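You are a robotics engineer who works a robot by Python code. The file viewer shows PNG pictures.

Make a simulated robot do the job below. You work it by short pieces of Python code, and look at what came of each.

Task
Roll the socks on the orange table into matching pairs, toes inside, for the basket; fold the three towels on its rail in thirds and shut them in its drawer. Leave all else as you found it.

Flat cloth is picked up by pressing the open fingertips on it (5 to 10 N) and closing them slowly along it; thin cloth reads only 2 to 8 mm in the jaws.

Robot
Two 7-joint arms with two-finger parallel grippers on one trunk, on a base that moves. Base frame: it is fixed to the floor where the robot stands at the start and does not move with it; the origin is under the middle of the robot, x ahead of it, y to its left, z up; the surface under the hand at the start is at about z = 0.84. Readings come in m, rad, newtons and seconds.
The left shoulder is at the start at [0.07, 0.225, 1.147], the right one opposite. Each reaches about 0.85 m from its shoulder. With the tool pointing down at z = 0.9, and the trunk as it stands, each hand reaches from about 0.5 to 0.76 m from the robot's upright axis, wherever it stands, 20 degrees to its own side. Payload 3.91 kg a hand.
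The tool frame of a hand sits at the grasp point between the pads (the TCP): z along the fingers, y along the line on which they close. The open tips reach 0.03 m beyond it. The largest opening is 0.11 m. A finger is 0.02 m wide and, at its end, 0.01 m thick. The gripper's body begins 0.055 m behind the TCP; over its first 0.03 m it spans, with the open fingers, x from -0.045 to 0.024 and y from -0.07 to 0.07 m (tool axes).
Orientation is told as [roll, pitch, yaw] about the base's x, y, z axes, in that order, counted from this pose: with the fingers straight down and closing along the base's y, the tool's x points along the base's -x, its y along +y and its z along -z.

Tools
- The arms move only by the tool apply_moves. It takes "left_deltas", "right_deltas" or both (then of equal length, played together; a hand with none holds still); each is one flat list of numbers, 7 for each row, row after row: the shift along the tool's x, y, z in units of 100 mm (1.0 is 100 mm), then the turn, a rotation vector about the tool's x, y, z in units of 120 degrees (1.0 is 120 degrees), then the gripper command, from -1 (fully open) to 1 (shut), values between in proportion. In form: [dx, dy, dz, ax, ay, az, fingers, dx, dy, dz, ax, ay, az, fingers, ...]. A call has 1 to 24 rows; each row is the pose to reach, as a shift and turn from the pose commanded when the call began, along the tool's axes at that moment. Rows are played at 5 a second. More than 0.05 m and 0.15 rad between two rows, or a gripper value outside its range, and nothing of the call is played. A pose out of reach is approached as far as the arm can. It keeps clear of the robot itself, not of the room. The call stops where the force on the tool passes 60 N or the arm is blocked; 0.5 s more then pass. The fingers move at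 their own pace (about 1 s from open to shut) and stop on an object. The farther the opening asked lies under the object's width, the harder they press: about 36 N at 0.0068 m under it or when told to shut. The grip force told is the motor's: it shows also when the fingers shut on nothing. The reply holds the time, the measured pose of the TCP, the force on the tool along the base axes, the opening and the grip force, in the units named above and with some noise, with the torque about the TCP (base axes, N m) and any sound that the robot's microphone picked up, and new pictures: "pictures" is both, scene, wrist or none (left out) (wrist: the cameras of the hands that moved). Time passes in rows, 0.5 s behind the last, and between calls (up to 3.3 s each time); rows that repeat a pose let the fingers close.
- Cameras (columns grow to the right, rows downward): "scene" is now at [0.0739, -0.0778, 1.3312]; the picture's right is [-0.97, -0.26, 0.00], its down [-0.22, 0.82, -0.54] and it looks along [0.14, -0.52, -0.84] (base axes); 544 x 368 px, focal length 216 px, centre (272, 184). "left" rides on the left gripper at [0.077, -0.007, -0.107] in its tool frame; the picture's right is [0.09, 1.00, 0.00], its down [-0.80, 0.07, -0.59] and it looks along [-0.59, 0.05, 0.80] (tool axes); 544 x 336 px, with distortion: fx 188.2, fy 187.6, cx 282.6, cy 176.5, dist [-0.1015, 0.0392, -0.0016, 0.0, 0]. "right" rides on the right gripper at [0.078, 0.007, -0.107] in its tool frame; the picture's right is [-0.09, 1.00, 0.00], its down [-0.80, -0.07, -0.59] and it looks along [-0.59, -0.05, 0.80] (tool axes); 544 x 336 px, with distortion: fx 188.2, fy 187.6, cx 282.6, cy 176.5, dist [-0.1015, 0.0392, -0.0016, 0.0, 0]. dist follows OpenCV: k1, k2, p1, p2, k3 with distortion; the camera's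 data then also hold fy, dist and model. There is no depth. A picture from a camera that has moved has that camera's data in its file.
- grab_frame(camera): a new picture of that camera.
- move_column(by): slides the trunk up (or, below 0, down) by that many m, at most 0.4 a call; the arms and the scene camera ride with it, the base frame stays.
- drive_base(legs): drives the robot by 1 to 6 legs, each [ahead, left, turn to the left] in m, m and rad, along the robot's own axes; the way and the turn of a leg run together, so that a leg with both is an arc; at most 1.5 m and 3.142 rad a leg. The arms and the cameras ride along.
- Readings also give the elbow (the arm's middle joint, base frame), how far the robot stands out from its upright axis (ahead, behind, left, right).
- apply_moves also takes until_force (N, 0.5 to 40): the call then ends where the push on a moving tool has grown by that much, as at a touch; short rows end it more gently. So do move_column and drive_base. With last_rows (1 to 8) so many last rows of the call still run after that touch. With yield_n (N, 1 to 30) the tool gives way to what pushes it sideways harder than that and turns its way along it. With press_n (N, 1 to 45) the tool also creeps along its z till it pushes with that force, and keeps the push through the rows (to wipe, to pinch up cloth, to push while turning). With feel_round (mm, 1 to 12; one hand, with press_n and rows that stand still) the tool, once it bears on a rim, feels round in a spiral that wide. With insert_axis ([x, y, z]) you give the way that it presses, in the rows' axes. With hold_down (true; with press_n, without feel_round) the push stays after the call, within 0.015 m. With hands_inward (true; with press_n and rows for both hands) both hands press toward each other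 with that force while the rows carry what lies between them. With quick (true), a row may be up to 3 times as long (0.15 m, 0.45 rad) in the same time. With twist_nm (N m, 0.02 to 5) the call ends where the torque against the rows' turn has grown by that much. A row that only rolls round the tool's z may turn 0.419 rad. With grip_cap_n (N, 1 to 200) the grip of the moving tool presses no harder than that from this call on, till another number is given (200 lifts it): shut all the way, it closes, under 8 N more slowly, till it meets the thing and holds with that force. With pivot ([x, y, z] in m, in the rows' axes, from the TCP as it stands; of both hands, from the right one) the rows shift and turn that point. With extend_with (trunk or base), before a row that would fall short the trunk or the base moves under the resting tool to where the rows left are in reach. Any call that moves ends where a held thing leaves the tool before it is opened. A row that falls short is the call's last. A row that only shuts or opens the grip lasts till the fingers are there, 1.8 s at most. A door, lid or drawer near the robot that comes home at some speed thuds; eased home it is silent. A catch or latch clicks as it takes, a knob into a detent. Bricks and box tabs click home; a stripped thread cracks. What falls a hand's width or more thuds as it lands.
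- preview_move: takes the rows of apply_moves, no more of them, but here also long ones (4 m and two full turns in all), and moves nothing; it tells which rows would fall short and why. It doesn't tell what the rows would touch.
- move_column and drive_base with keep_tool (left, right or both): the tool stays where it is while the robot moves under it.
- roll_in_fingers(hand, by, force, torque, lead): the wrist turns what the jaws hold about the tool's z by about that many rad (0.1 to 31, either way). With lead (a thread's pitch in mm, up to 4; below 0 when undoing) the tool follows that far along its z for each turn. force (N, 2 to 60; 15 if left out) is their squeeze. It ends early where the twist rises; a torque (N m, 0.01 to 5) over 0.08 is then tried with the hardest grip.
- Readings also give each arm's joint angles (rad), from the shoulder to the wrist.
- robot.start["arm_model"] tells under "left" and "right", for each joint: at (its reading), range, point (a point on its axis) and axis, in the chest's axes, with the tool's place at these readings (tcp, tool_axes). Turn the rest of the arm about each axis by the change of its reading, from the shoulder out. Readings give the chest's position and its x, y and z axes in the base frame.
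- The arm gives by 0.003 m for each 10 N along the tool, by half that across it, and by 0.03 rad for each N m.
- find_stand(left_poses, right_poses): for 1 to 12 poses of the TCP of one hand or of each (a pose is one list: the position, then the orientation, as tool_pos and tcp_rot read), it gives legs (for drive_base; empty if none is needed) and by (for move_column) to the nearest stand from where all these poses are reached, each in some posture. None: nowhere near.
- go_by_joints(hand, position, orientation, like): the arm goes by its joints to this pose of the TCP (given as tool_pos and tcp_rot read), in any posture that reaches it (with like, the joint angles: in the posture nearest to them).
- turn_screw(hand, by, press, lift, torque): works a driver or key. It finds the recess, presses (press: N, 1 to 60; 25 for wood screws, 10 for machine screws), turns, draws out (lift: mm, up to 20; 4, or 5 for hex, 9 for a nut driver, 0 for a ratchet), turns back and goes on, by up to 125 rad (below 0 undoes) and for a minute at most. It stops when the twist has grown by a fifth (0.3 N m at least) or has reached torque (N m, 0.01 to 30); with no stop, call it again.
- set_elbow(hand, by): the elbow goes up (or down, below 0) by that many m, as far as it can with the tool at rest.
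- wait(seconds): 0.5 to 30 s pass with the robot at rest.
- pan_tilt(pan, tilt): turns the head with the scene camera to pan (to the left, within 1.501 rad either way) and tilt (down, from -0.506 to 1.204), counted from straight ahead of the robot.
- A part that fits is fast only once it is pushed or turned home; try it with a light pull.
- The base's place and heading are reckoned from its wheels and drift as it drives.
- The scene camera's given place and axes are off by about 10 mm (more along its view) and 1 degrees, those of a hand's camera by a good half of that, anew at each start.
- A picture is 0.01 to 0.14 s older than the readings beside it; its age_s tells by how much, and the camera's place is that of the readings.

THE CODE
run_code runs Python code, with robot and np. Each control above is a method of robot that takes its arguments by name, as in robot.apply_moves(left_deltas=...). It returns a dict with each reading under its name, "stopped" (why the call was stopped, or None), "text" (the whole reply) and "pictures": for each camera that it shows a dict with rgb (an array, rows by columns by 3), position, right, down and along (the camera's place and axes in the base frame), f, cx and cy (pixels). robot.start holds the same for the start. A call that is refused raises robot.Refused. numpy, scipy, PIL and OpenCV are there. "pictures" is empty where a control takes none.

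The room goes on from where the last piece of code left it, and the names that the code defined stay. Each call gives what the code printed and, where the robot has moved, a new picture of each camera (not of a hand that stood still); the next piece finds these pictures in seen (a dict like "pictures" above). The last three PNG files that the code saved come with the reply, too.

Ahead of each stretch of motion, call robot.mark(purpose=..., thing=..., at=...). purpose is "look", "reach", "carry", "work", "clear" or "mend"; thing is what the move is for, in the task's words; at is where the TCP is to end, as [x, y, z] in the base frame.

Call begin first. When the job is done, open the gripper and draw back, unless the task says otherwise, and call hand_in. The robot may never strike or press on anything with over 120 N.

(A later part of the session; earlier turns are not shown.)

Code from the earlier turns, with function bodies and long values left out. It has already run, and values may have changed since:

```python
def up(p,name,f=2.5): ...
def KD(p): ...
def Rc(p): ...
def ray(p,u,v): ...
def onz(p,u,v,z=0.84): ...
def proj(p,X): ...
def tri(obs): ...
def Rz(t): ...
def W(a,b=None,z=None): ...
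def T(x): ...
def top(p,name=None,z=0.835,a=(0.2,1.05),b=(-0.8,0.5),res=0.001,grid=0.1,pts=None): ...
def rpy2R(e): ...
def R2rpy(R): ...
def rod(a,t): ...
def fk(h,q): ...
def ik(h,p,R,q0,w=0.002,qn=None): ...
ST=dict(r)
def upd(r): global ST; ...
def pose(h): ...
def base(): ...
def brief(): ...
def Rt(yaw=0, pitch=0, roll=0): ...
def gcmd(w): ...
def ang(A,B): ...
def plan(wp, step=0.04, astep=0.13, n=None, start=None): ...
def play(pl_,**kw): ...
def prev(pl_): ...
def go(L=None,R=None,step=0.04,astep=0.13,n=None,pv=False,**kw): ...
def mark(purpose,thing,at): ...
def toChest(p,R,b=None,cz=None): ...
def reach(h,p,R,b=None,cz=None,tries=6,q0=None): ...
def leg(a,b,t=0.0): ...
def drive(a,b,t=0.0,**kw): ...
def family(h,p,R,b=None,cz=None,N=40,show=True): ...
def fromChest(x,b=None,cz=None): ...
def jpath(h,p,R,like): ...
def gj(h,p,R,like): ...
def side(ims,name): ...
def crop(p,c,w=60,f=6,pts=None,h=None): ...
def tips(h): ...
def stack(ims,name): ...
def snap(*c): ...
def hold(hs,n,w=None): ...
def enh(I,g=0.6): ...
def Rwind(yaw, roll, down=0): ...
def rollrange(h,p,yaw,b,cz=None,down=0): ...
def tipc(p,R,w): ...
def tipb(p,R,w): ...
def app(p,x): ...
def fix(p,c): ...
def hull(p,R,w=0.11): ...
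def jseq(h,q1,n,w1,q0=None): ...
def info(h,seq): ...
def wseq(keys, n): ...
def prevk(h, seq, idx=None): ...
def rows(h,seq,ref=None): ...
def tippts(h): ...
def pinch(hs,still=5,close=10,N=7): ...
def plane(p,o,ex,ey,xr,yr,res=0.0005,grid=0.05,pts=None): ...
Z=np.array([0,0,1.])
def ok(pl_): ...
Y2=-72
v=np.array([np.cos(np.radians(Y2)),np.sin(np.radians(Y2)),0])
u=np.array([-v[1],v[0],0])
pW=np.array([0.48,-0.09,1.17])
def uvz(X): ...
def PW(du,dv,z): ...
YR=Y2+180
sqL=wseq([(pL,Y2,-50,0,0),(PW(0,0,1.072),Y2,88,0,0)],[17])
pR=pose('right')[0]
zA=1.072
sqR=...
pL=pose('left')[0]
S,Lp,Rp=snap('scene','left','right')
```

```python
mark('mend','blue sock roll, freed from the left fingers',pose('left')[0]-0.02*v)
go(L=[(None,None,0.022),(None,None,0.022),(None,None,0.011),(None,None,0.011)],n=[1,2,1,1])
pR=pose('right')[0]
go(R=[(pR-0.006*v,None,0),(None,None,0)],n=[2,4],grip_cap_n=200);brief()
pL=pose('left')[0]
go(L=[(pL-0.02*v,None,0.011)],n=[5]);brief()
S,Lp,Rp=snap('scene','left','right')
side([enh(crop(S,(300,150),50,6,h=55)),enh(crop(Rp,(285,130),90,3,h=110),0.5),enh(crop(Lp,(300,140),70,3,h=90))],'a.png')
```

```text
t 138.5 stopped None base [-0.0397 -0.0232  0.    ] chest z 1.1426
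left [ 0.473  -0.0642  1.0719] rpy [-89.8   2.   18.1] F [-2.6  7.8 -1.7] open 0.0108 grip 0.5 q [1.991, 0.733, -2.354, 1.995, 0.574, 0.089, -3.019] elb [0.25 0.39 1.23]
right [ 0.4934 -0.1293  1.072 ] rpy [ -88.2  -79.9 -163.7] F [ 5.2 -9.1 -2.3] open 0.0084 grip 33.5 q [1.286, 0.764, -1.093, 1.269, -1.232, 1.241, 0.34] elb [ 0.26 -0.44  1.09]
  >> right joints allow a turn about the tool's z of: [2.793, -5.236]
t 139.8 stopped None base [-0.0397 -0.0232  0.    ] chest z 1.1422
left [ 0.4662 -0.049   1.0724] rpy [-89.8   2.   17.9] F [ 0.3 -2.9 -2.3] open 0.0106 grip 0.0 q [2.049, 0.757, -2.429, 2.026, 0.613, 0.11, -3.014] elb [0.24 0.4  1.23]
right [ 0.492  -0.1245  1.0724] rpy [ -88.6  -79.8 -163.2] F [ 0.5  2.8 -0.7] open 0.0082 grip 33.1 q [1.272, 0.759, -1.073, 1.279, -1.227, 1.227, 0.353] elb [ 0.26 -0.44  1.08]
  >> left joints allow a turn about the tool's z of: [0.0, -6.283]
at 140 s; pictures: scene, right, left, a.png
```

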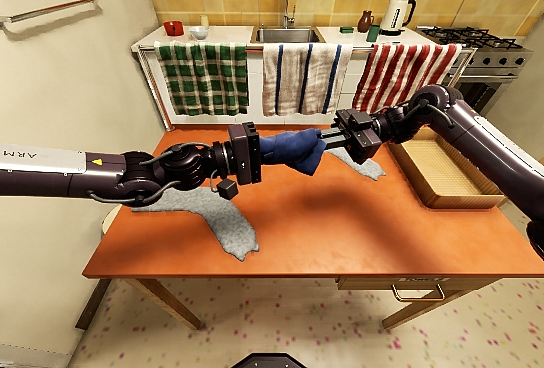

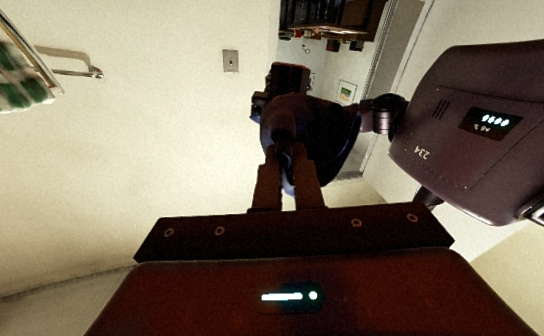

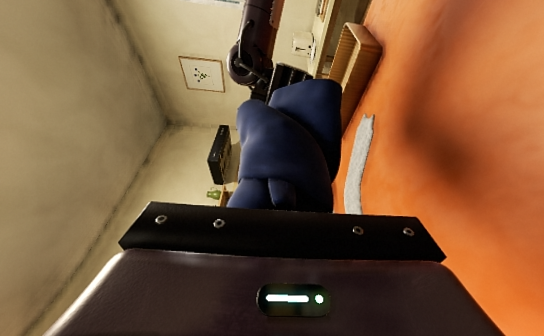

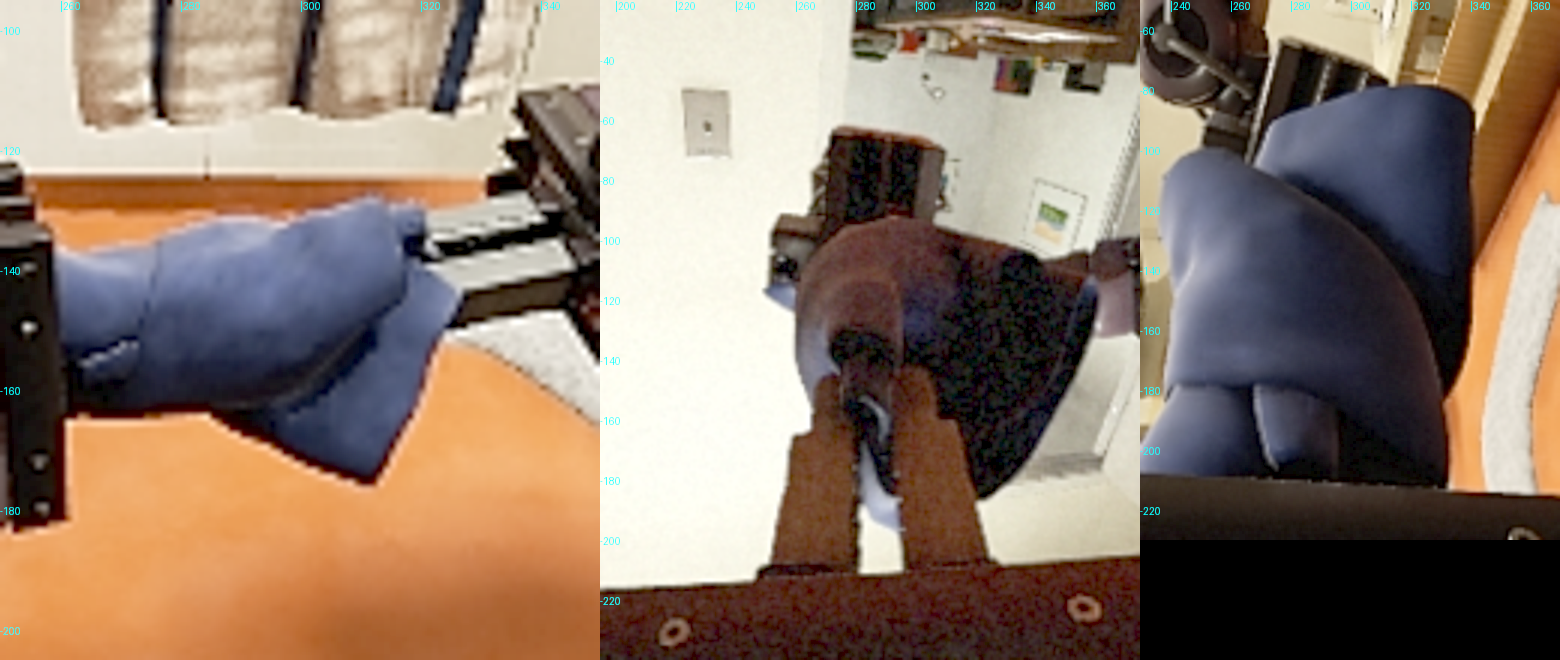

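```python
pL=pose('left')[0]
go(L=[(None,None,0.0075),(None,None,0.0075),(pL-0.014*v,None,0.0075),(None,None,0.0075)],n=[1,3,5,2]);brief()
S,Lp,Rp=snap('scene','left','right')
side([enh(crop(S,(295,150),55,6,h=55)),enh(crop(Rp,(285,130),80,3,h=110),0.5),enh(crop(Lp,(300,140),70,3,h=90))],'a.png')
```

```text
t 143.4 stopped None base [-0.0397 -0.0232  0.    ] chest z 1.1427
left [ 0.4625 -0.0351  1.0729] rpy [-89.6   1.9  17.7] F [ 0.6 -3.6 -2.2] open 0.007 grip 6.0 q [2.087, 0.791, -2.478, 2.047, 0.625, 0.141, -3.018] elb [0.23 0.41 1.24]
right [ 0.4921 -0.1243  1.0722] rpy [ -88.6  -79.8 -163.2] F [ 0.5  3.3 -1.5] open 0.008 grip 32.8 q [1.272, 0.757, -1.073, 1.278, -1.227, 1.227, 0.351] elb [ 0.26 -0.44  1.08]
  >> left joints allow a turn about the tool's z of: [0.0, -6.283]
at 144 s; pictures: scene, left, a.png
```

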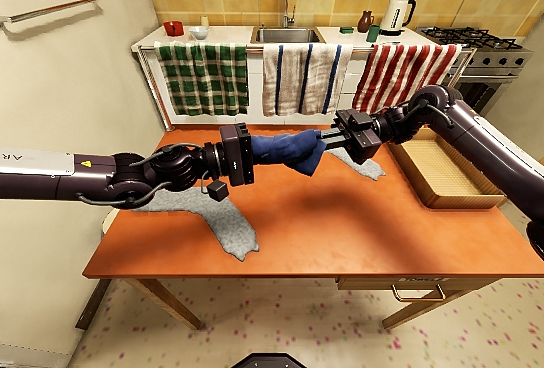

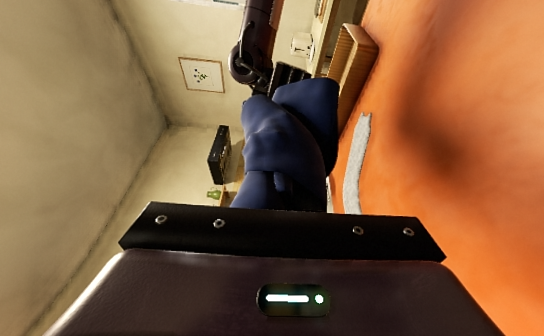

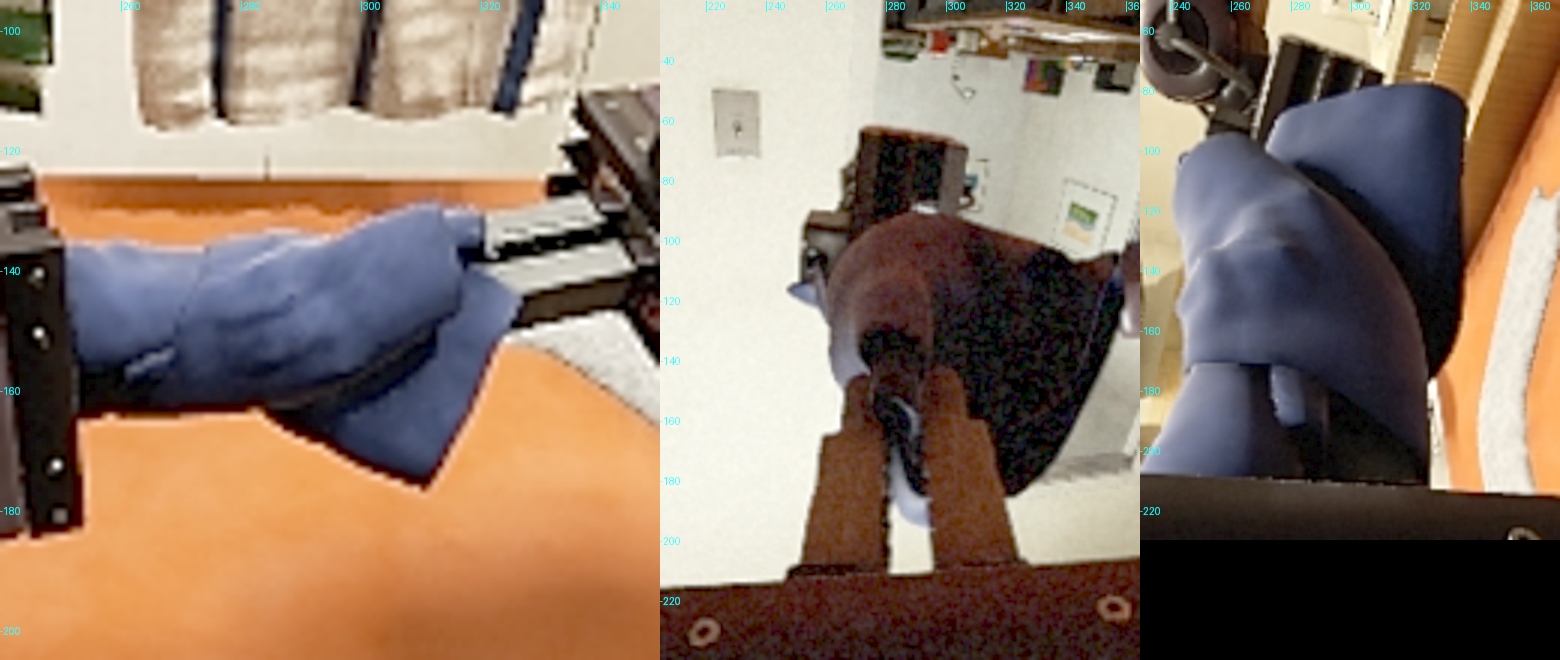

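```python
go(L=[(None,None,0.02),(None,None,0.02)],n=[1,4]);brief()
S,Lp,Rp=snap('scene','left','right')
side([enh(crop(S,(295,150),55,6,h=55)),enh(crop(Rp,(285,130),80,3,h=110),0.5),enh(crop(Lp,(290,150),70,3,h=90))],'a.png')
```

```text
t 145.7 stopped None base [-0.0397 -0.0232  0.    ] chest z 1.1427
left [ 0.4629 -0.037   1.0733] rpy [-89.4   2.2  17.5] F [ 0.6 -2.2 -2.6] open 0.0188 grip 0.2 q [2.087, 0.785, -2.471, 2.044, 0.618, 0.141, -3.007] elb [0.24 0.41 1.24]
right [ 0.4925 -0.1254  1.0724] rpy [ -88.8  -79.8 -163. ] F [ 0.5  3.  -0.8] open 0.008 grip 33.3 q [1.274, 0.759, -1.077, 1.276, -1.227, 1.23, 0.349] elb [ 0.26 -0.44  1.08]
  >> left joints allow a turn about the tool's z of: [0.0, -6.283]
at 146 s; pictures: scene, left, a.png
```

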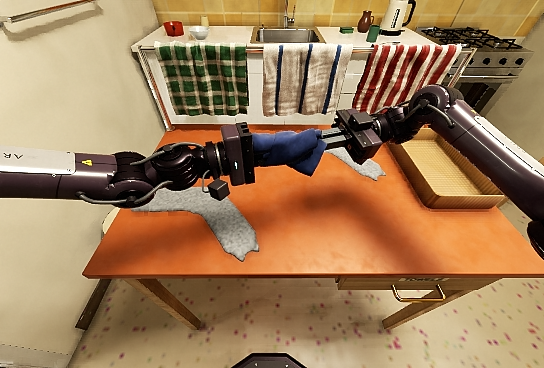

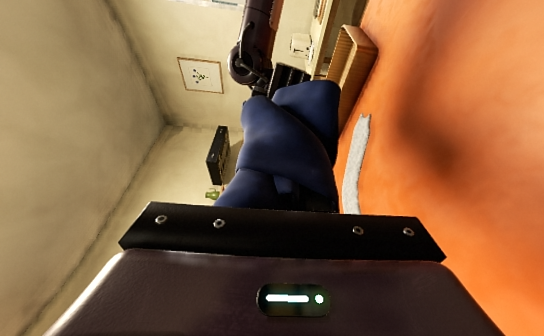

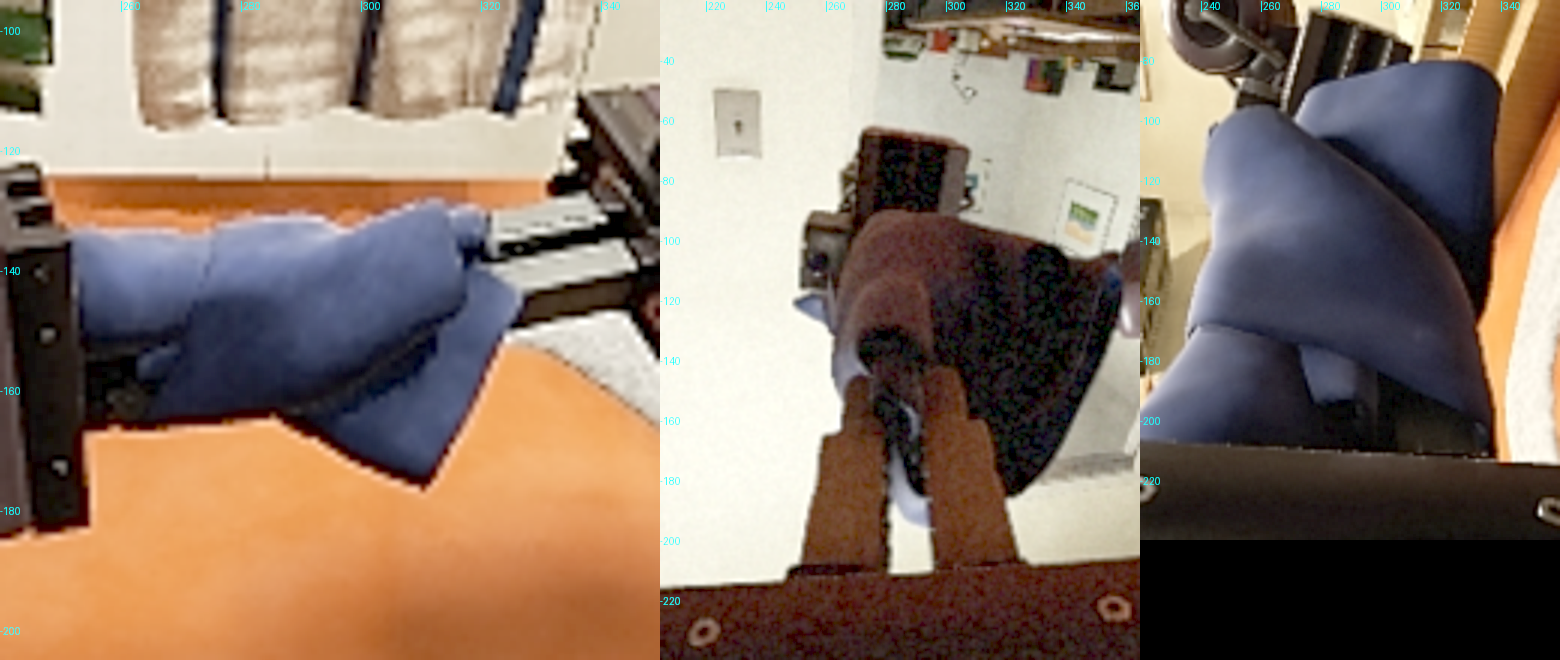

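```python
pL=pose('left')[0];pR=pose('right')[0]
mark('mend','blue socks, unwound to start again with level toes',PW(0.01,0.075,1.0))
sqL=wseq([(pL,Y2,88,0,0.02),(pL,Y2,88,0,0.0),(pL,Y2,88,0,0.0),(PW(0,-0.02,1.10),Y2,0,0,0.0)],[2,6,16])
sqR=wseq([(pR,YR,170,0,0),(pR,YR,170,0,0.0),(PW(0,0.04,1.072),YR,150,0,0.10),(PW(0.005,0.07,1.06),YR,90,0,0.10),(PW(0.012,0.10,0.99),YR,10,0,0.10)],[2,5,7,10])
info('left',sqL);info('right',sqR)
if ok({'left':sqL,'right':sqR}):
    r=play({'left':sqL,'right':sqR});brief()
S,Lp,Rp=snap('scene','left','right')
side([enh(crop(S,(300,150),60,6,h=60)),enh(crop(Rp,(285,110),90,3,h=110),0.5)],'a.png')
```

```text
left 24 max step 0.005 max turn 0.096 lowest 0.993
right 24 max step 0.01 max turn 0.15 lowest 0.934
t 151.9 stopped None base [-0.0397 -0.0232  0.    ] chest z 1.1424
left [ 0.4737 -0.0686  1.0987] rpy [-170.7   89.5  -62.2] F [-1.2  0.2 -0.3] open 0.0053 grip 36.2 q [1.761, 0.866, -1.96, 2.023, 0.284, 0.113, -1.569] elb [0.24 0.42 1.18]
right [ 0.5219 -0.1827  0.9892] rpy [ -91.7   79.8 -163.6] F [ 0.3 -0.8 -0.1] open 0.1001 grip 0.0 q [1.372, 0.841, -1.719, 1.166, 0.126, 1.553, -1.597] elb [ 0.25 -0.46  1.1 ]
  >> left joints allow a turn about the tool's z of: [1.571, -4.887]
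  >> right joints allow a turn about the tool's z of: [4.887, -1.92]
at 152 s; pictures: scene, right, left, a.png
```

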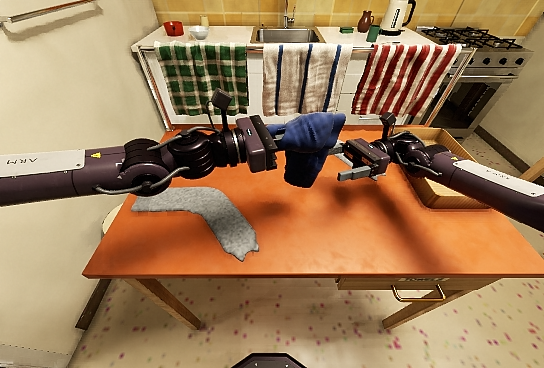

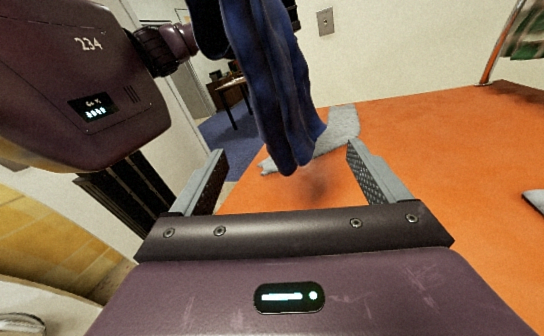

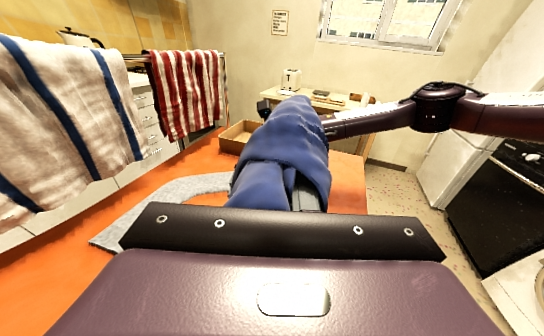

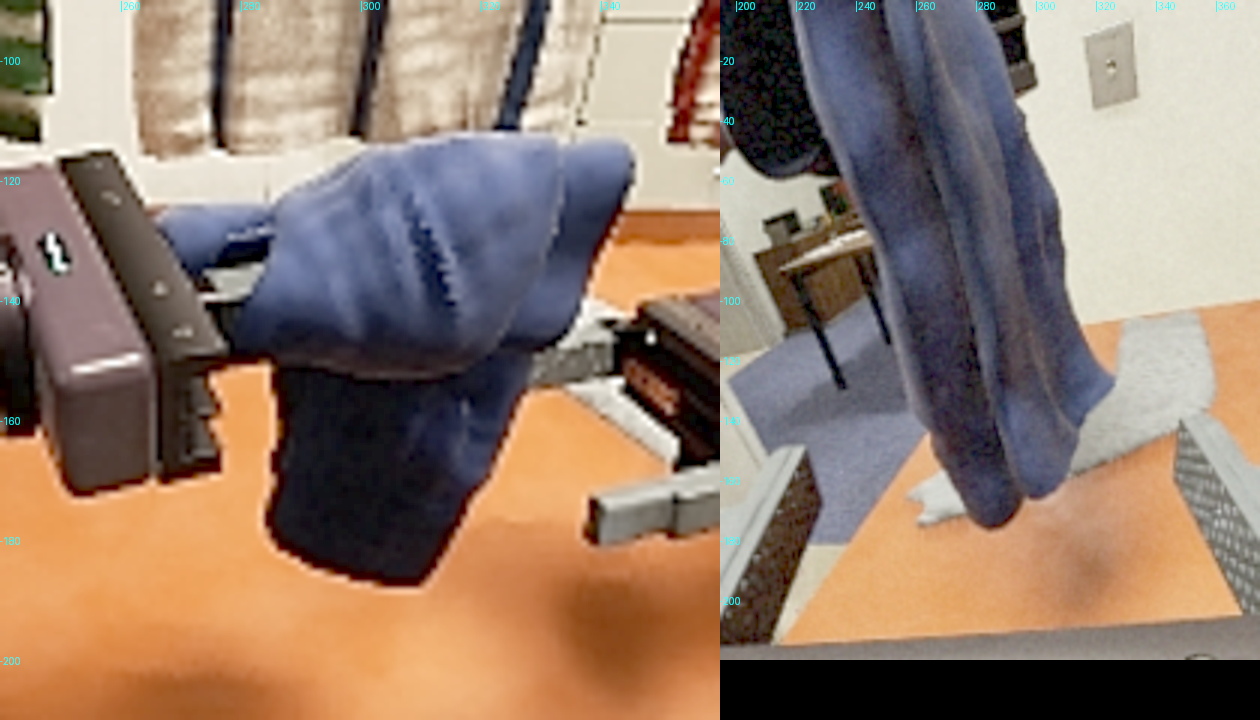

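```python
for n,o in dict(out=[(S,311,187),(Rp,286,175)],inn=[(S,285,179),(Rp,264,150)],inn2=[(S,285,179),(Rp,325,128)]).items():
    X,e=tri(o);print(n,uvz(X),e)
enh(plane(S,np.r_[pW[:2],0]+0.01*u,v,Z,(-0.12,0.12),(0.88,1.15),res=0.0005)).save('a.png')
for cz in [1.143,1.26,1.30]:
    print(cz,reach('right',PW(0,0.01,1.45),Rwind(YR,-90),cz=cz,tries=1),reach('left',PW(0,-0.03,1.03),Rwind(Y2,-311),cz=cz,tries=1,q0=[0.3,0,-0.3,1.9,-0.8,-0.3,2.9]))
```

```text
out [-0.0046  0.0309  0.9428] [array([-0.7, -0.8]), array([-1.5,  1.7])]
inn [-0.0135 -0.0257  0.9703] [array([5.9, 7. ]), array([  9.1, -12.9])]
inn2 [ 0.0444 -0.0243  0.9555] [array([-2.3, -5.1]), array([-6.7,  8.9])]
1.143 (array([ 1.9946,  0.5681, -1.4722,  0.9568,  0.5392,  1.4438, -2.1237]), np.float64(7.588984291632441e-07)) (array([ 0.3755,  0.1944, -0.1997,  1.8698, -1.0802, -0.0717,  2.9666]), np.float64(6.054616763748364e-07))
1.26 (array([ 1.9   ,  0.7551, -1.6598,  1.2741,  0.6124,  1.3138, -2.3064]), np.float64(1.325614946902078e-06)) (array([ 0.2279,  0.2197, -0.2621,  1.6775, -0.9911,  0.0788,  2.6619]), np.float64(8.974044041696137e-07))
1.3 (array([ 1.8706,  0.7939, -1.7222,  1.3426,  0.6218,  1.2891, -2.3866]), np.float64(1.6257413427328565e-06)) (array([ 0.2112,  0.2278, -0.2952,  1.5806, -0.9647,  0.144 ,  2.5668]), np.float64(1.1668961548601603e-06))
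at 152 s; pictures: a.png
```

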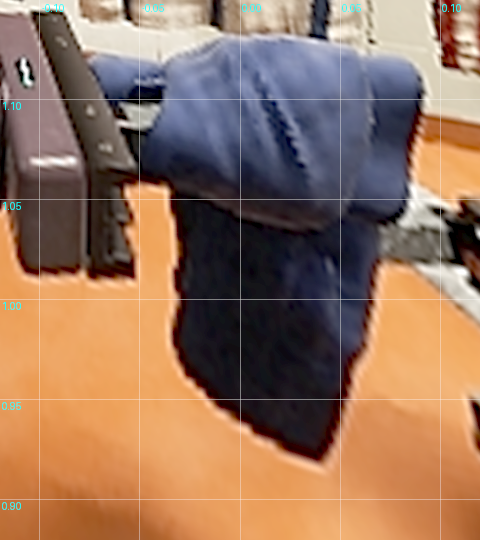

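```python
pL=pose('left')[0];pR=pose('right')[0]
mark('mend','cuffs of the blue socks',PW(0.015,0.003,0.975))
sqR=wseq([(pR,YR,10,0,0.10),(PW(0.015,0.003,0.976),YR,0,0,0.09),(PW(0.015,0.003,0.976),YR,0,0,0),(PW(0.015,0.003,0.976),YR,0,0,0)],[4,5,3])
if ok({'right':sqR}): play({'right':sqR})
brief()
pR=pose('right')[0]
sqL=wseq([(pL,Y2,0,0,0),(PW(-0.03,-0.02,1.10),Y2,-45,0,0),(PW(-0.06,-0.02,1.10),Y2,-90,0,0),(PW(-0.04,-0.02,1.10),Y2,-130,0,0),(PW(0,-0.02,1.11),Y2,-170,0,0)],[6,6,6,6])
sqR=wseq([(pR,YR,0,0,0),(PW(0.085,0.005,1.01),YR,-35,0,0),(PW(0.115,0.005,1.12),YR,-70,0,0),(PW(0.09,0.005,1.26),YR,-85,0,0),(PW(0.015,0.005,1.35),YR,-90,0,0)],[6,6,6,6])
info('left',sqL);info('right',sqR)
mark('mend','blue socks, hung from their cuffs',sqR[-1][0])
if ST['right_opening']>0.002 and ok({'left':sqL,'right':sqR}):
    r=play({'left':sqL,'right':sqR});brief()
S,Lp,Rp=snap('scene','left','right')
side([enh(crop(S,(300,90),70,5,h=90))],'a.png')
```

```text
t 156.4 stopped None base [-0.0397 -0.0232  0.    ] chest z 1.1424
left [ 0.474  -0.0679  1.0989] rpy [-168.3   89.5  -59.8] F [-0.7 -0.3 -1.3] open 0.0053 grip 36.1 q [1.763, 0.867, -1.96, 2.023, 0.283, 0.115, -1.569] elb [0.24 0.42 1.18]
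right [ 0.4952 -0.0875  0.9756] rpy [-11.1  89.9 -83. ] F [ 1.1 -1.1 -1. ] open 0.0046 grip 35.6 q [1.401, 0.771, -1.822, 1.351, 0.23, 1.297, -1.737] elb [ 0.26 -0.44  1.1 ]
  >> right joints allow a turn about the tool's z of: [5.934, -2.094]
left 24 max step 0.009 max turn 0.133 lowest 0.997
right 24 max step 0.026 max turn 0.102 lowest 0.922
t 161.8 stopped None base [-0.0397 -0.0232  0.    ] chest z 1.1425
left [ 0.4735 -0.071   1.1104] rpy [  91.   -79.8 -163.2] F [ 0.2  0.1 -1.1] open 0.0053 grip 36.5 q [1.468, 0.899, -1.552, 2.023, 0.021, 0.14, 1.302] elb [0.24 0.43 1.12]
right [ 0.4958 -0.09    1.3505] rpy [89.8  0.  17.9] F [ 2.  -0.5 -3.5] open 0.0046 grip 36.0 q [1.95, 0.682, -1.709, 1.187, 0.766, 1.302, -2.15] elb [ 0.26 -0.42  1.23]
  >> left joints allow a turn about the tool's z of: [4.538, -2.269]
  >> right joints allow a turn about the tool's z of: [6.283, -1.396]
at 162 s; pictures: scene, right, left, a.png
```

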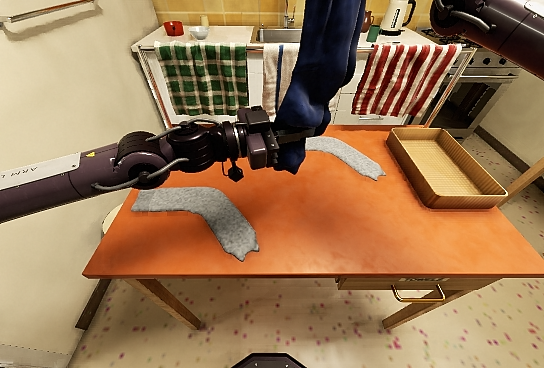

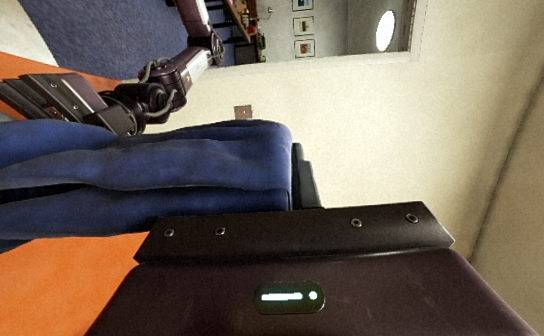

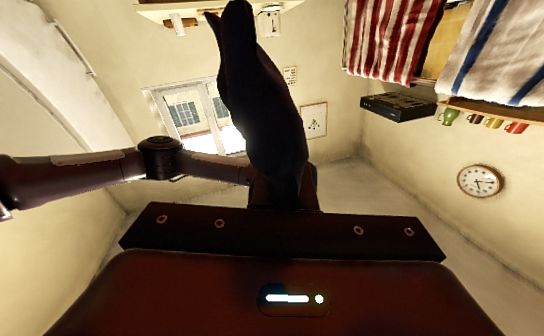

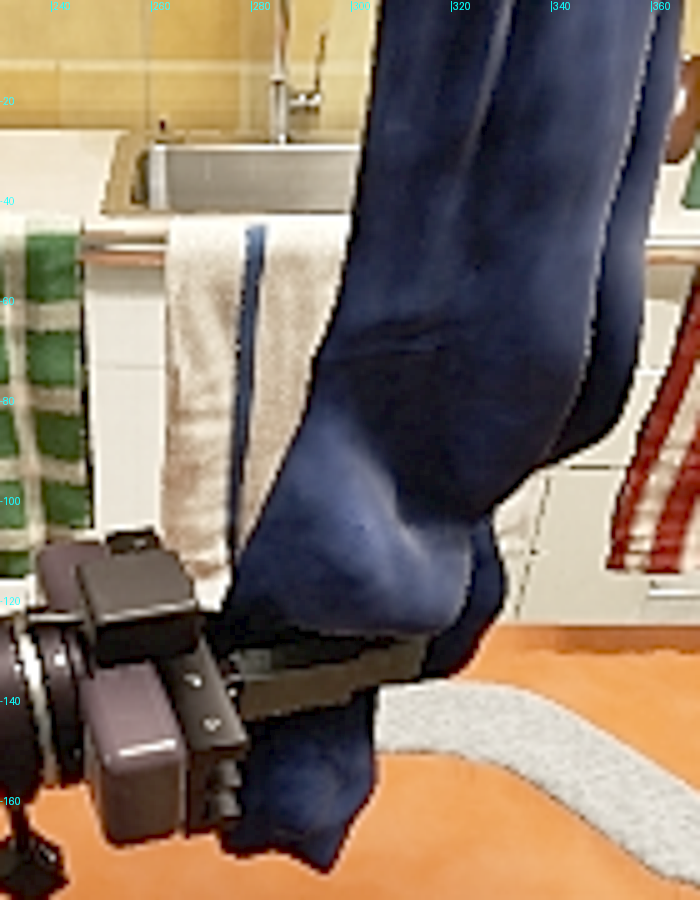

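```python
pL=pose('left')[0];pR=pose('right')[0]
sqL=wseq([(pL,Y2,-170,0,0),(pL,Y2,-175,0,0.07),(PW(0,-0.13,1.085),Y2,-215,0,0.09),(PW(0,-0.15,1.04),Y2,-311,0,0.10)],[4,7,12])
sqR=wseq([(pR,YR,-90,0,0),(pR,YR,-90,0,0),(PW(0.015,0.04,1.41),YR,-90,0,0),(PW(0.015,0.06,1.44),YR,-90,0,0)],[4,7,12])
info('left',sqL);info('right',sqR)
mark('mend','toes of the blue socks',sqL[-1][0])
if ok({'left':sqL,'right':sqR}):
    r=play({'left':sqL,'right':sqR});brief()
S,Lp,Rp=snap('scene','left','right')
side([enh(crop(S,(300,100),80,4,h=100)),enh(crop(Lp,(270,120),90,4,h=100))],'a.png')
```

```text
left 23 max step 0.023 max turn 0.14 lowest 0.958
right 23 max step 0.014 max turn 0.004 lowest 1.28
t 168.2 stopped None base [-0.0397 -0.0232  0.    ] chest z 1.1422
left [0.4339 0.0528 1.0394] rpy [-90.1  38.7  17.9] F [-1.2  1.2  0.3] open 0.0998 grip 0.1 q [0.25, 0.201, 0.23, 2.046, -1.45, 0.07, 3.014] elb [0.13 0.27 0.86]
right [ 0.5126 -0.1425  1.4395] rpy [90.3  0.1 17.9] F [ 1.9 -0.5 -2.7] open 0.0046 grip 36.3 q [1.944, 0.555, -1.388, 0.827, 0.531, 1.585, -2.119] elb [ 0.28 -0.39  1.24]
  >> left joints allow a turn about the tool's z of: [6.283, 0.0]
  >> right joints allow a turn about the tool's z of: [5.585, -0.873]
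at 168 s; pictures: scene, right, left, a.png
```

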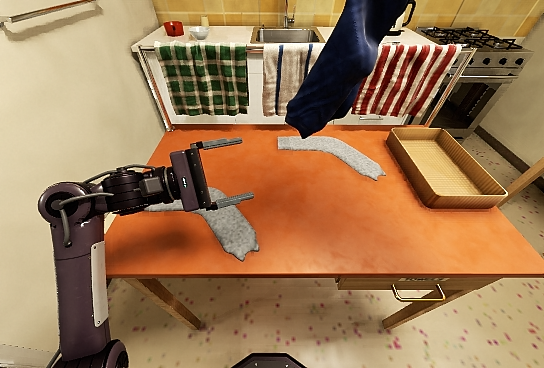

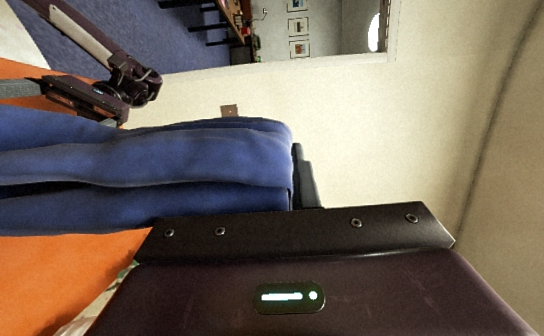

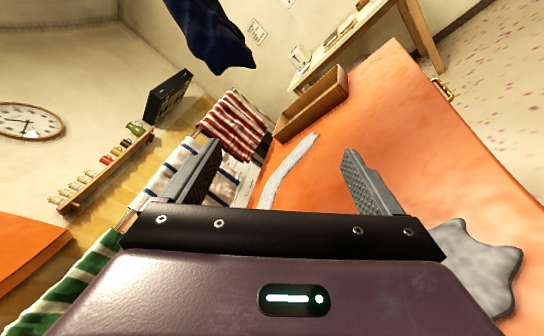

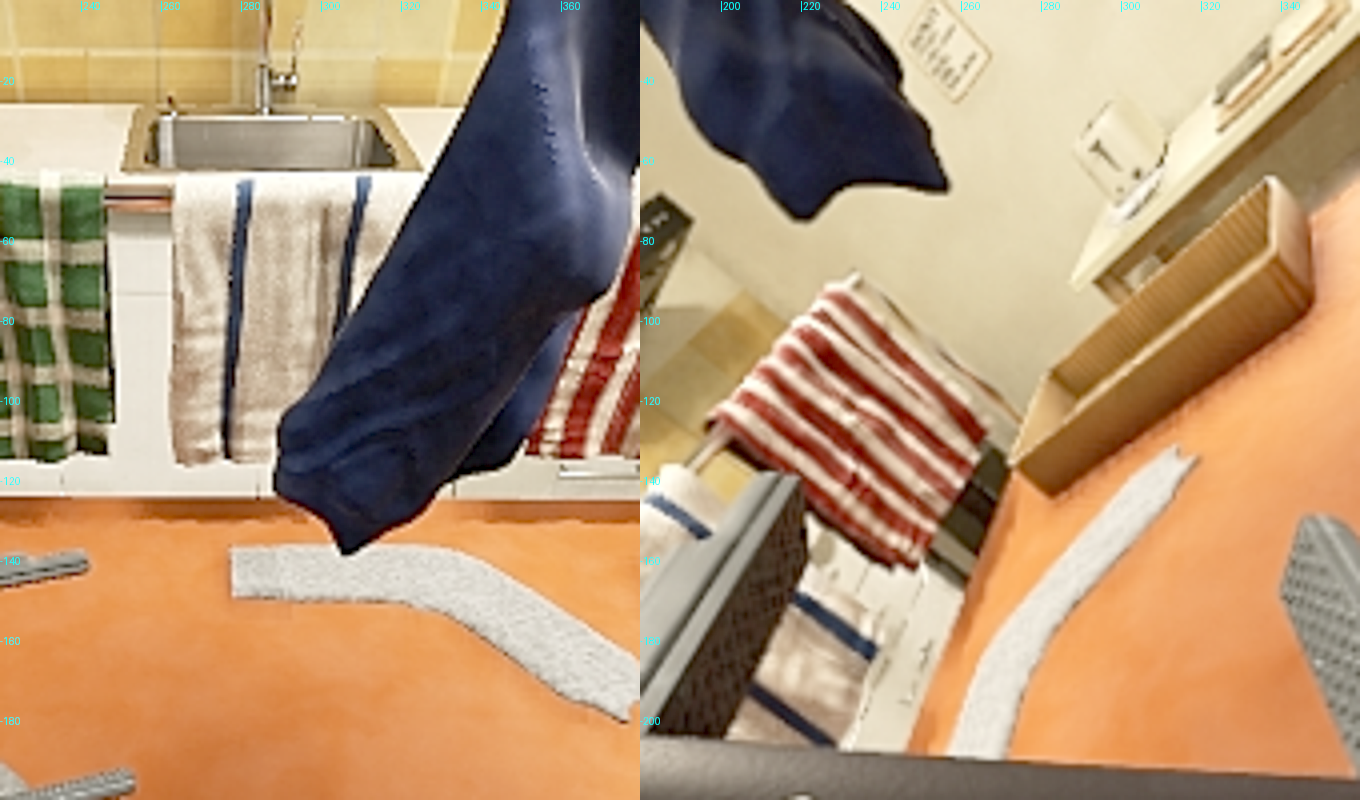

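```python
for n,o in dict(ear1=[(S,288.5,120),(Lp,220,75)],ear2=[(S,306,138),(Lp,257,67)]).items():
    X,e=tri(o);print(n,uvz(X),e)
side([enh(crop(S,(330,75),60,6,h=75),0.45),enh(crop(Lp,(210,45),55,6,h=45),0.4)],'a.png')
enh(crop(Rp,(110,150),110,5,h=100),0.6).save('b.png')
```

```text
ear1 [ 0.0118 -0.0329  1.1243] [array([0.1, 0.1]), array([-0.2, -0. ])]
ear2 [-0.0182 -0.008   1.0999] [array([-0., -0.]), array([0.1, 0. ])]
at 168 s; pictures: a.png, b.png
```

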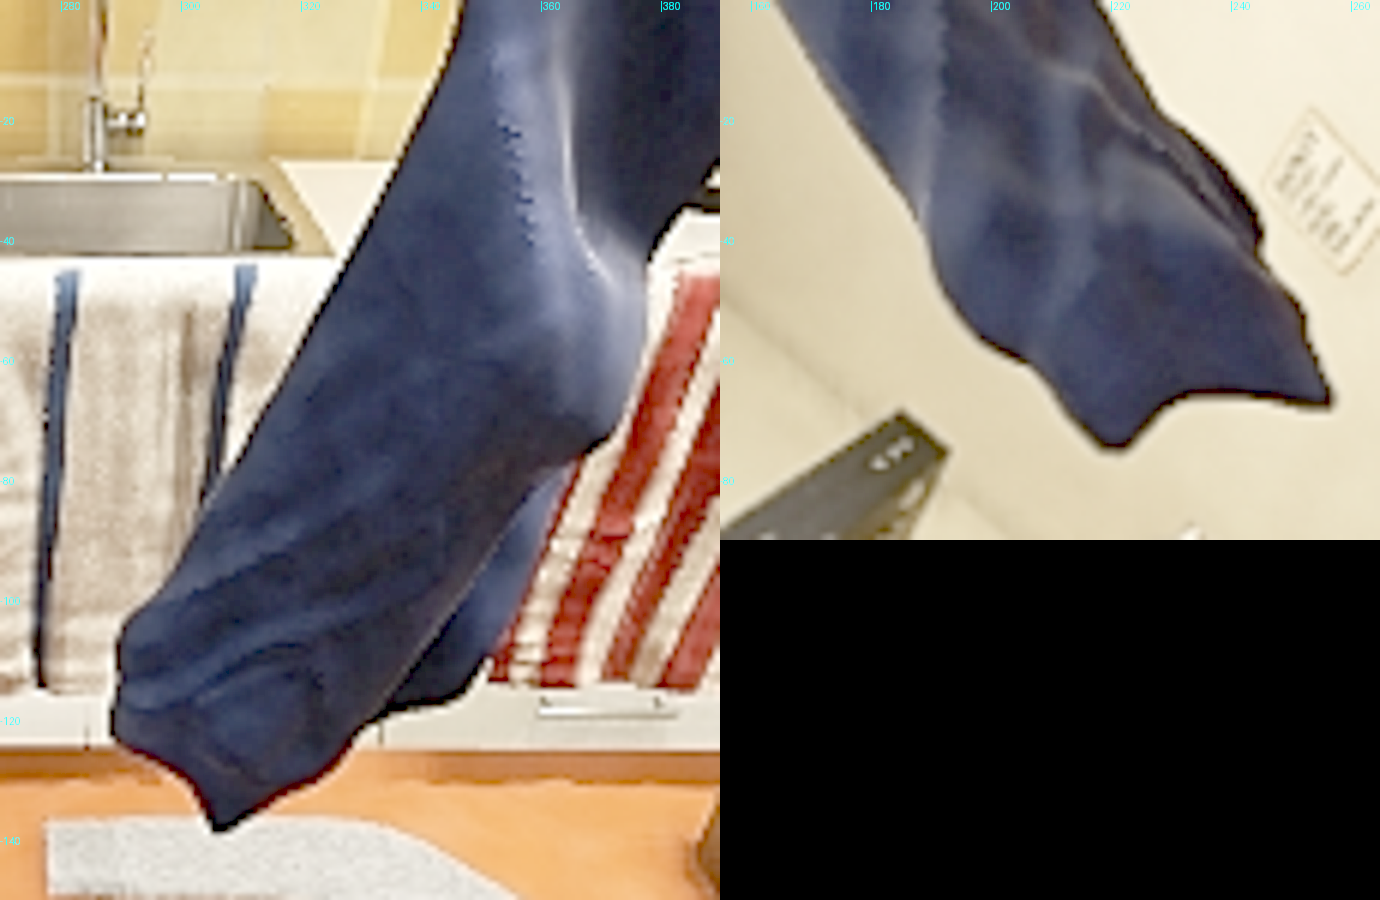

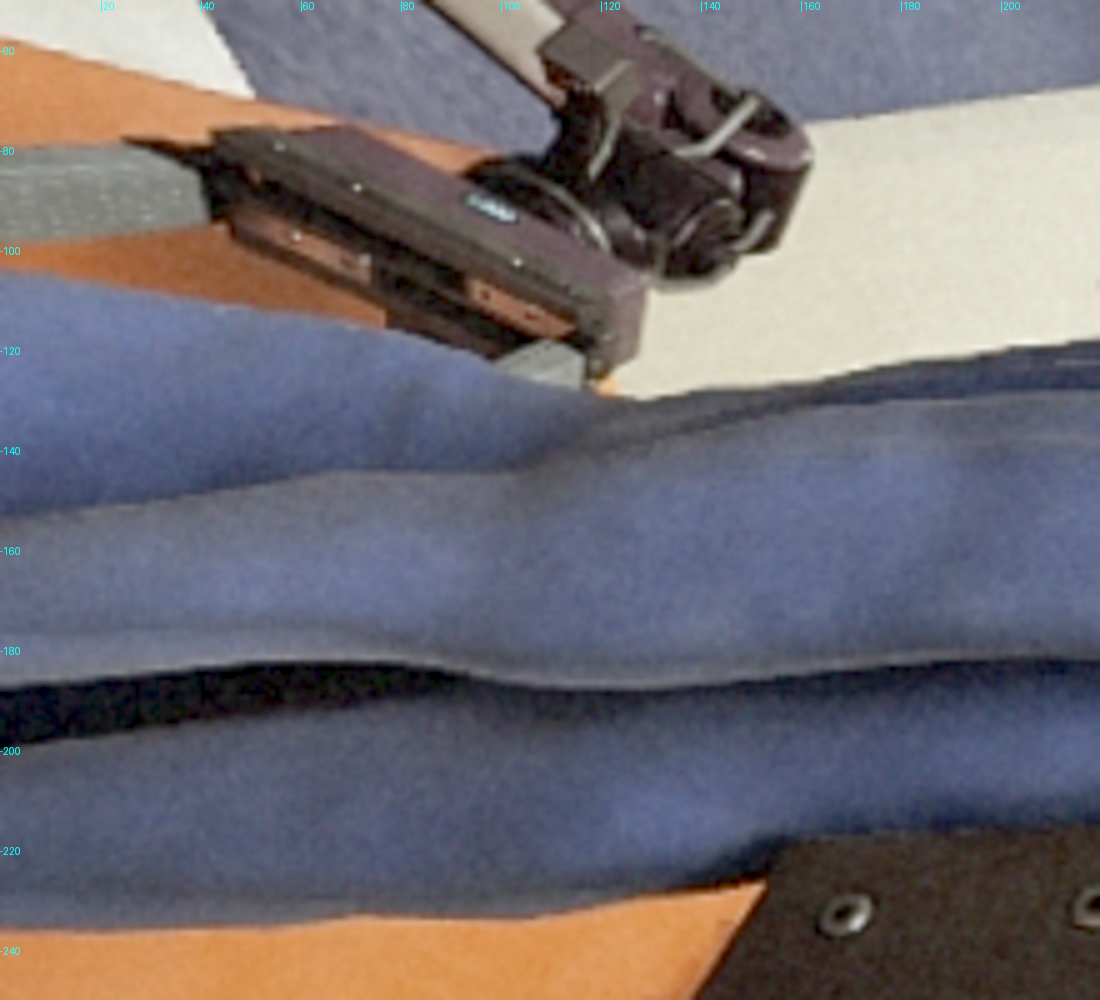

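```python
d=ray(S,351,112);o=np.array(S['position'])
for t in np.arange(0.42,0.62,0.02): print(uvz(o+d*t),proj(Lp,o+d*t)[0].round())
print()
d=ray(S,327,128)
for t in np.arange(0.42,0.56,0.02): print(uvz(o+d*t),proj(Lp,o+d*t)[0].round())
print()
d=ray(S,376,60)
for t in np.arange(0.38,0.52,0.02): print(uvz(o+d*t),proj(Lp,o+d*t)[0].round())
```

```text
[-0.0288  0.0668  1.1456] [243.  31.]
[-0.015   0.0781  1.1368] [244.  44.]
[-0.0011  0.0895  1.128 ] [244.  56.]
[0.0128 0.1009 1.1192] [244.  66.]
[0.0267 0.1123 1.1104] [244.  76.]
[0.0406 0.1236 1.1016] [245.  84.]
[0.0545 0.135  1.0928] [245.  92.]
[0.0684 0.1464 1.084 ] [245.  99.]
[0.0823 0.1578 1.0752] [245. 105.]
[0.0962 0.1691 1.0664] [245. 111.]

[-0.0215  0.0302  1.1161] [253.  53.]
[-0.0073  0.0399  1.1059] [253.  66.]
[0.007  0.0495 1.0957] [253.  79.]
[0.0212 0.0592 1.0855] [253.  89.]
[0.0354 0.0688 1.0752] [253.  99.]
[0.0497 0.0784 1.065 ] [253. 108.]
[0.0639 0.0881 1.0548] [254. 116.]
[0.0782 0.0977 1.0446] [254. 123.]

[-0.045   0.0701  1.232 ] [193. -46.]
[-0.0305  0.0829  1.2268] [196. -23.]
[-0.016   0.0956  1.2216] [198.  -5.]
[-0.0014  0.1084  1.2164] [200.  10.]
[0.0131 0.1211 1.2113] [201.  22.]
[0.0276 0.1339 1.2061] [202.  33.]
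[0.0421 0.1466 1.2009] [203.  43.]
[0.0566 0.1594 1.1957] [204.  52.]
at 168 s; pictures: none, as the robot has not moved
```

```python
pL=pose('left')[0];pR=pose('right')[0];dz=0.07
good=False
for roll,dn in [(-311,22),(-300,22),(-290,22),(-300,15),(-280,20)]:
    sqL=wseq([(pL,Y2,-311,0,0.10),(PW(-0.004,-0.09,1.154-dz+0.02),Y2,roll,dn*0.8,0.11),(PW(-0.004,-0.005,1.154-dz),Y2,roll,dn,0.11)],[6,5])
    sqR=wseq([(pR,YR,-90,0,0),(pR-[0,0,dz],YR,-90,0,0),(pR-[0,0,dz],YR,-90,0,0)],[5,6])
    if ok({'left':sqL,'right':sqR}): good=True;break
print(roll,dn,good)
if good:
    mark('reach','toes of the blue socks',sqL[-1][0])
    r=play({'left':sqL,'right':sqR});brief()
    S,Lp,Rp=snap('scene','left','right')
    side([enh(crop(S,(305,120),70,5,h=75),0.5),enh(crop(Lp,(270,120),90,4,h=100),0.45)],'a.png')
```

```text
NOT PLAYED: left hand would fall short: row 1, 2, 3, 4, 5, 6, 7, 8, 9, 10, 11 (row 1: joint 5, 7 at its end (1 is at the shoulder); short by 0.019 m and 0.07 rad; another posture of the arm reaches the last pose; with extend_with the robot looks for a place from which the rows are in reach)
NOT PLAYED: left hand would fall short: row 1, 2, 3, 4, 5, 6, 7, 8, 9, 10, 11 (row 1: joint 5, 7 at its end (1 is at the shoulder); short by 0.019 m and 0.052 rad; another posture of the arm reaches the last pose; with extend_with the robot looks for a place from which the rows are in reach)
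NOT PLAYED: left hand would fall short: row 1, 2, 3, 4, 5, 6, 7, 8, 9, 10, 11 (row 1: joint 5, 7 at its end (1 is at the shoulder); short by 0.018 m and 0.052 rad; another posture of the arm reaches the last pose; with extend_with the robot looks for a place from which the rows are in reach)
NOT PLAYED: left hand would fall short: row 1, 2, 3, 4, 5, 6, 7, 8, 9, 10, 11 (row 1: joint 5, 7 at its end (1 is at the shoulder); short by 0.018 m and 0.035 rad; another posture of the arm reaches the last pose; with extend_with the robot looks for a place from which the rows are in reach)
NOT PLAYED: left hand would fall short: row 1, 2, 3 (row 1: joint 5, 7 at its end (1 is at the shoulder); short by 0.015 m and 0.052 rad; another posture of the arm reaches the last pose; with extend_with the robot looks for a place from which the rows are in reach)
-280 20 False
at 169 s; pictures: scene
```

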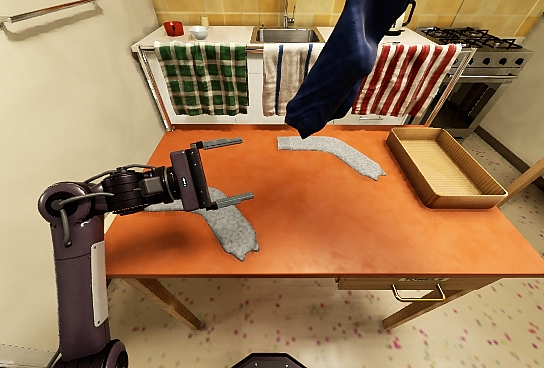

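```python
for cz in [1.143,1.26,1.32]:
  for z in [1.084,1.02]:
    for yaw,dn,dv in [(-72,22,-0.005),(-72,15,0.03),(-62,20,0.0)]:
        o=rollrange('left',PW(-0.004,dv,z),yaw,base(),cz,down=dn)
        x=min(o,key=lambda x:x[1] if x[1]<0 else x[1]-360);print(cz,z,yaw,dn,np.round(x[0],2),'min roll %.0f'%((x[1] if x[1]<0 else x[1]-360)-171))
```

```text
1.143 1.084 -72 22 [ 0.88  0.31 -0.45  1.83 -1.28 -0.26] min roll -283
1.143 1.084 -72 15 [ 0.81  0.23 -0.48  1.78 -1.12 -0.27] min roll -291
1.143 1.084 -62 20 [ 0.81  0.3  -0.47  1.94 -1.17 -0.46] min roll -279
1.143 1.02 -72 22 [ 0.7   0.32 -0.46  1.83 -1.19 -0.28] min roll -293
1.143 1.02 -72 15 [ 0.66  0.26 -0.51  1.77 -1.02 -0.25] min roll -300
1.143 1.02 -62 20 [ 0.6   0.29 -0.46  1.94 -1.06 -0.48] min roll -292
1.26 1.084 -72 22 [ 0.57  0.31 -0.46  1.8  -1.12 -0.28] min roll -302
1.26 1.084 -72 15 [ 0.55  0.26 -0.52  1.73 -0.95 -0.22] min roll -309
1.26 1.084 -62 20 [ 0.46  0.29 -0.47  1.91 -0.95 -0.46] min roll -303
1.26 1.02 -72 22 [ 0.45  0.3  -0.47  1.72 -1.03 -0.26] min roll -314
1.26 1.02 -72 15 [ 0.45  0.24 -0.53  1.63 -0.89 -0.17] min roll -320
1.26 1.02 -62 20 [ 0.32  0.27 -0.47  1.83 -0.84 -0.41] min roll -316
1.32 1.084 -72 22 [ 0.46  0.3  -0.47  1.73 -1.04 -0.26] min roll -313
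1.32 1.084 -72 15 [ 0.45  0.24 -0.52  1.64 -0.9  -0.18] min roll -319
1.32 1.084 -62 20 [ 0.33  0.28 -0.47  1.83 -0.84 -0.41] min roll -315
1.32 1.02 -72 22 [ 0.36  0.27 -0.47  1.61 -0.97 -0.22] min roll -324
1.32 1.02 -72 15 [ 0.37  0.21 -0.52  1.51 -0.86 -0.12] min roll -330
1.32 1.02 -62 20 [ 0.24  0.25 -0.48  1.72 -0.76 -0.33] min roll -326
at 169 s; pictures: none, as the robot has not moved
```

```python
mark('reach','toes of the blue socks',PW(-0.004,-0.005,1.034))
r=upd(robot.move_column(by=0.15,keep_tool='both'));brief()
pL=pose('left')[0];pR=pose('right')[0];dz=0.12
good=False
for roll,dn in [(-322,20),(-315,20),(-308,20),(-308,14)]:
    sqL=wseq([(pL,Y2,-311,0,0.10),(PW(0.0,-0.10,1.154-dz+0.02),Y2,-311,dn*0.6,0.11),(PW(0.0,-0.005,1.154-dz),Y2,roll,dn,0.11)],[6,5])
    sqR=wseq([(pR,YR,-90,0,0),(pR-[0,0,dz],YR,-90,0,0),(pR-[0,0,dz],YR,-90,0,0)],[6,5])
    if ok({'left':sqL,'right':sqR}): good=True;break
print(roll,dn,good)
if good:
    r=play({'left':sqL,'right':sqR});brief()
    S,Lp,Rp=snap('scene','left','right')
    side([enh(crop(S,(305,175),60,6,h=70),0.5),enh(crop(Lp,(270,120),90,4,h=100),0.45)],'a.png')
```

```text
t 172.4 stopped None base [-0.0397 -0.0232  0.    ] chest z 1.2931
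left [0.4338 0.0526 1.0396] rpy [-90.   38.7  18. ] F [-1.   0.8 -0.4] open 0.0998 grip 0.0 q [0.042, 0.175, 0.18, 1.749, -1.407, 0.127, 2.515] elb [0.07 0.26 1.  ]
right [ 0.5129 -0.1425  1.439 ] rpy [90.3  0.1 17.9] F [ 1.4 -0.8 -3. ] open 0.0046 grip 35.8 q [1.785, 0.775, -1.632, 1.187, 0.761, 1.428, -2.238] elb [ 0.26 -0.44  1.34]
-322 20 True
t 175.8 stopped None base [-0.0397 -0.0232  0.    ] chest z 1.2931
left [ 0.4789 -0.0847  1.0342] rpy [-59.5  47.7  41.7] F [-0.2  0.8 -1.4] open 0.1089 grip 0.1 q [0.309, 0.117, -0.257, 1.686, -1.166, -0.358, 2.93] elb [0.15 0.23 1.01]
right [ 0.5131 -0.1438  1.3195] rpy [89.8  0.  17.9] F [ 2.  -1.  -1.6] open 0.0046 grip 35.5 q [1.688, 0.819, -1.841, 1.269, 0.888, 1.386, -2.4] elb [ 0.25 -0.45  1.31]
  >> left joints allow a turn about the tool's z of: [6.283, -0.175]
  >> right joints allow a turn about the tool's z of: [6.283, -1.047]
at 176 s; pictures: scene, right, left, a.png
```

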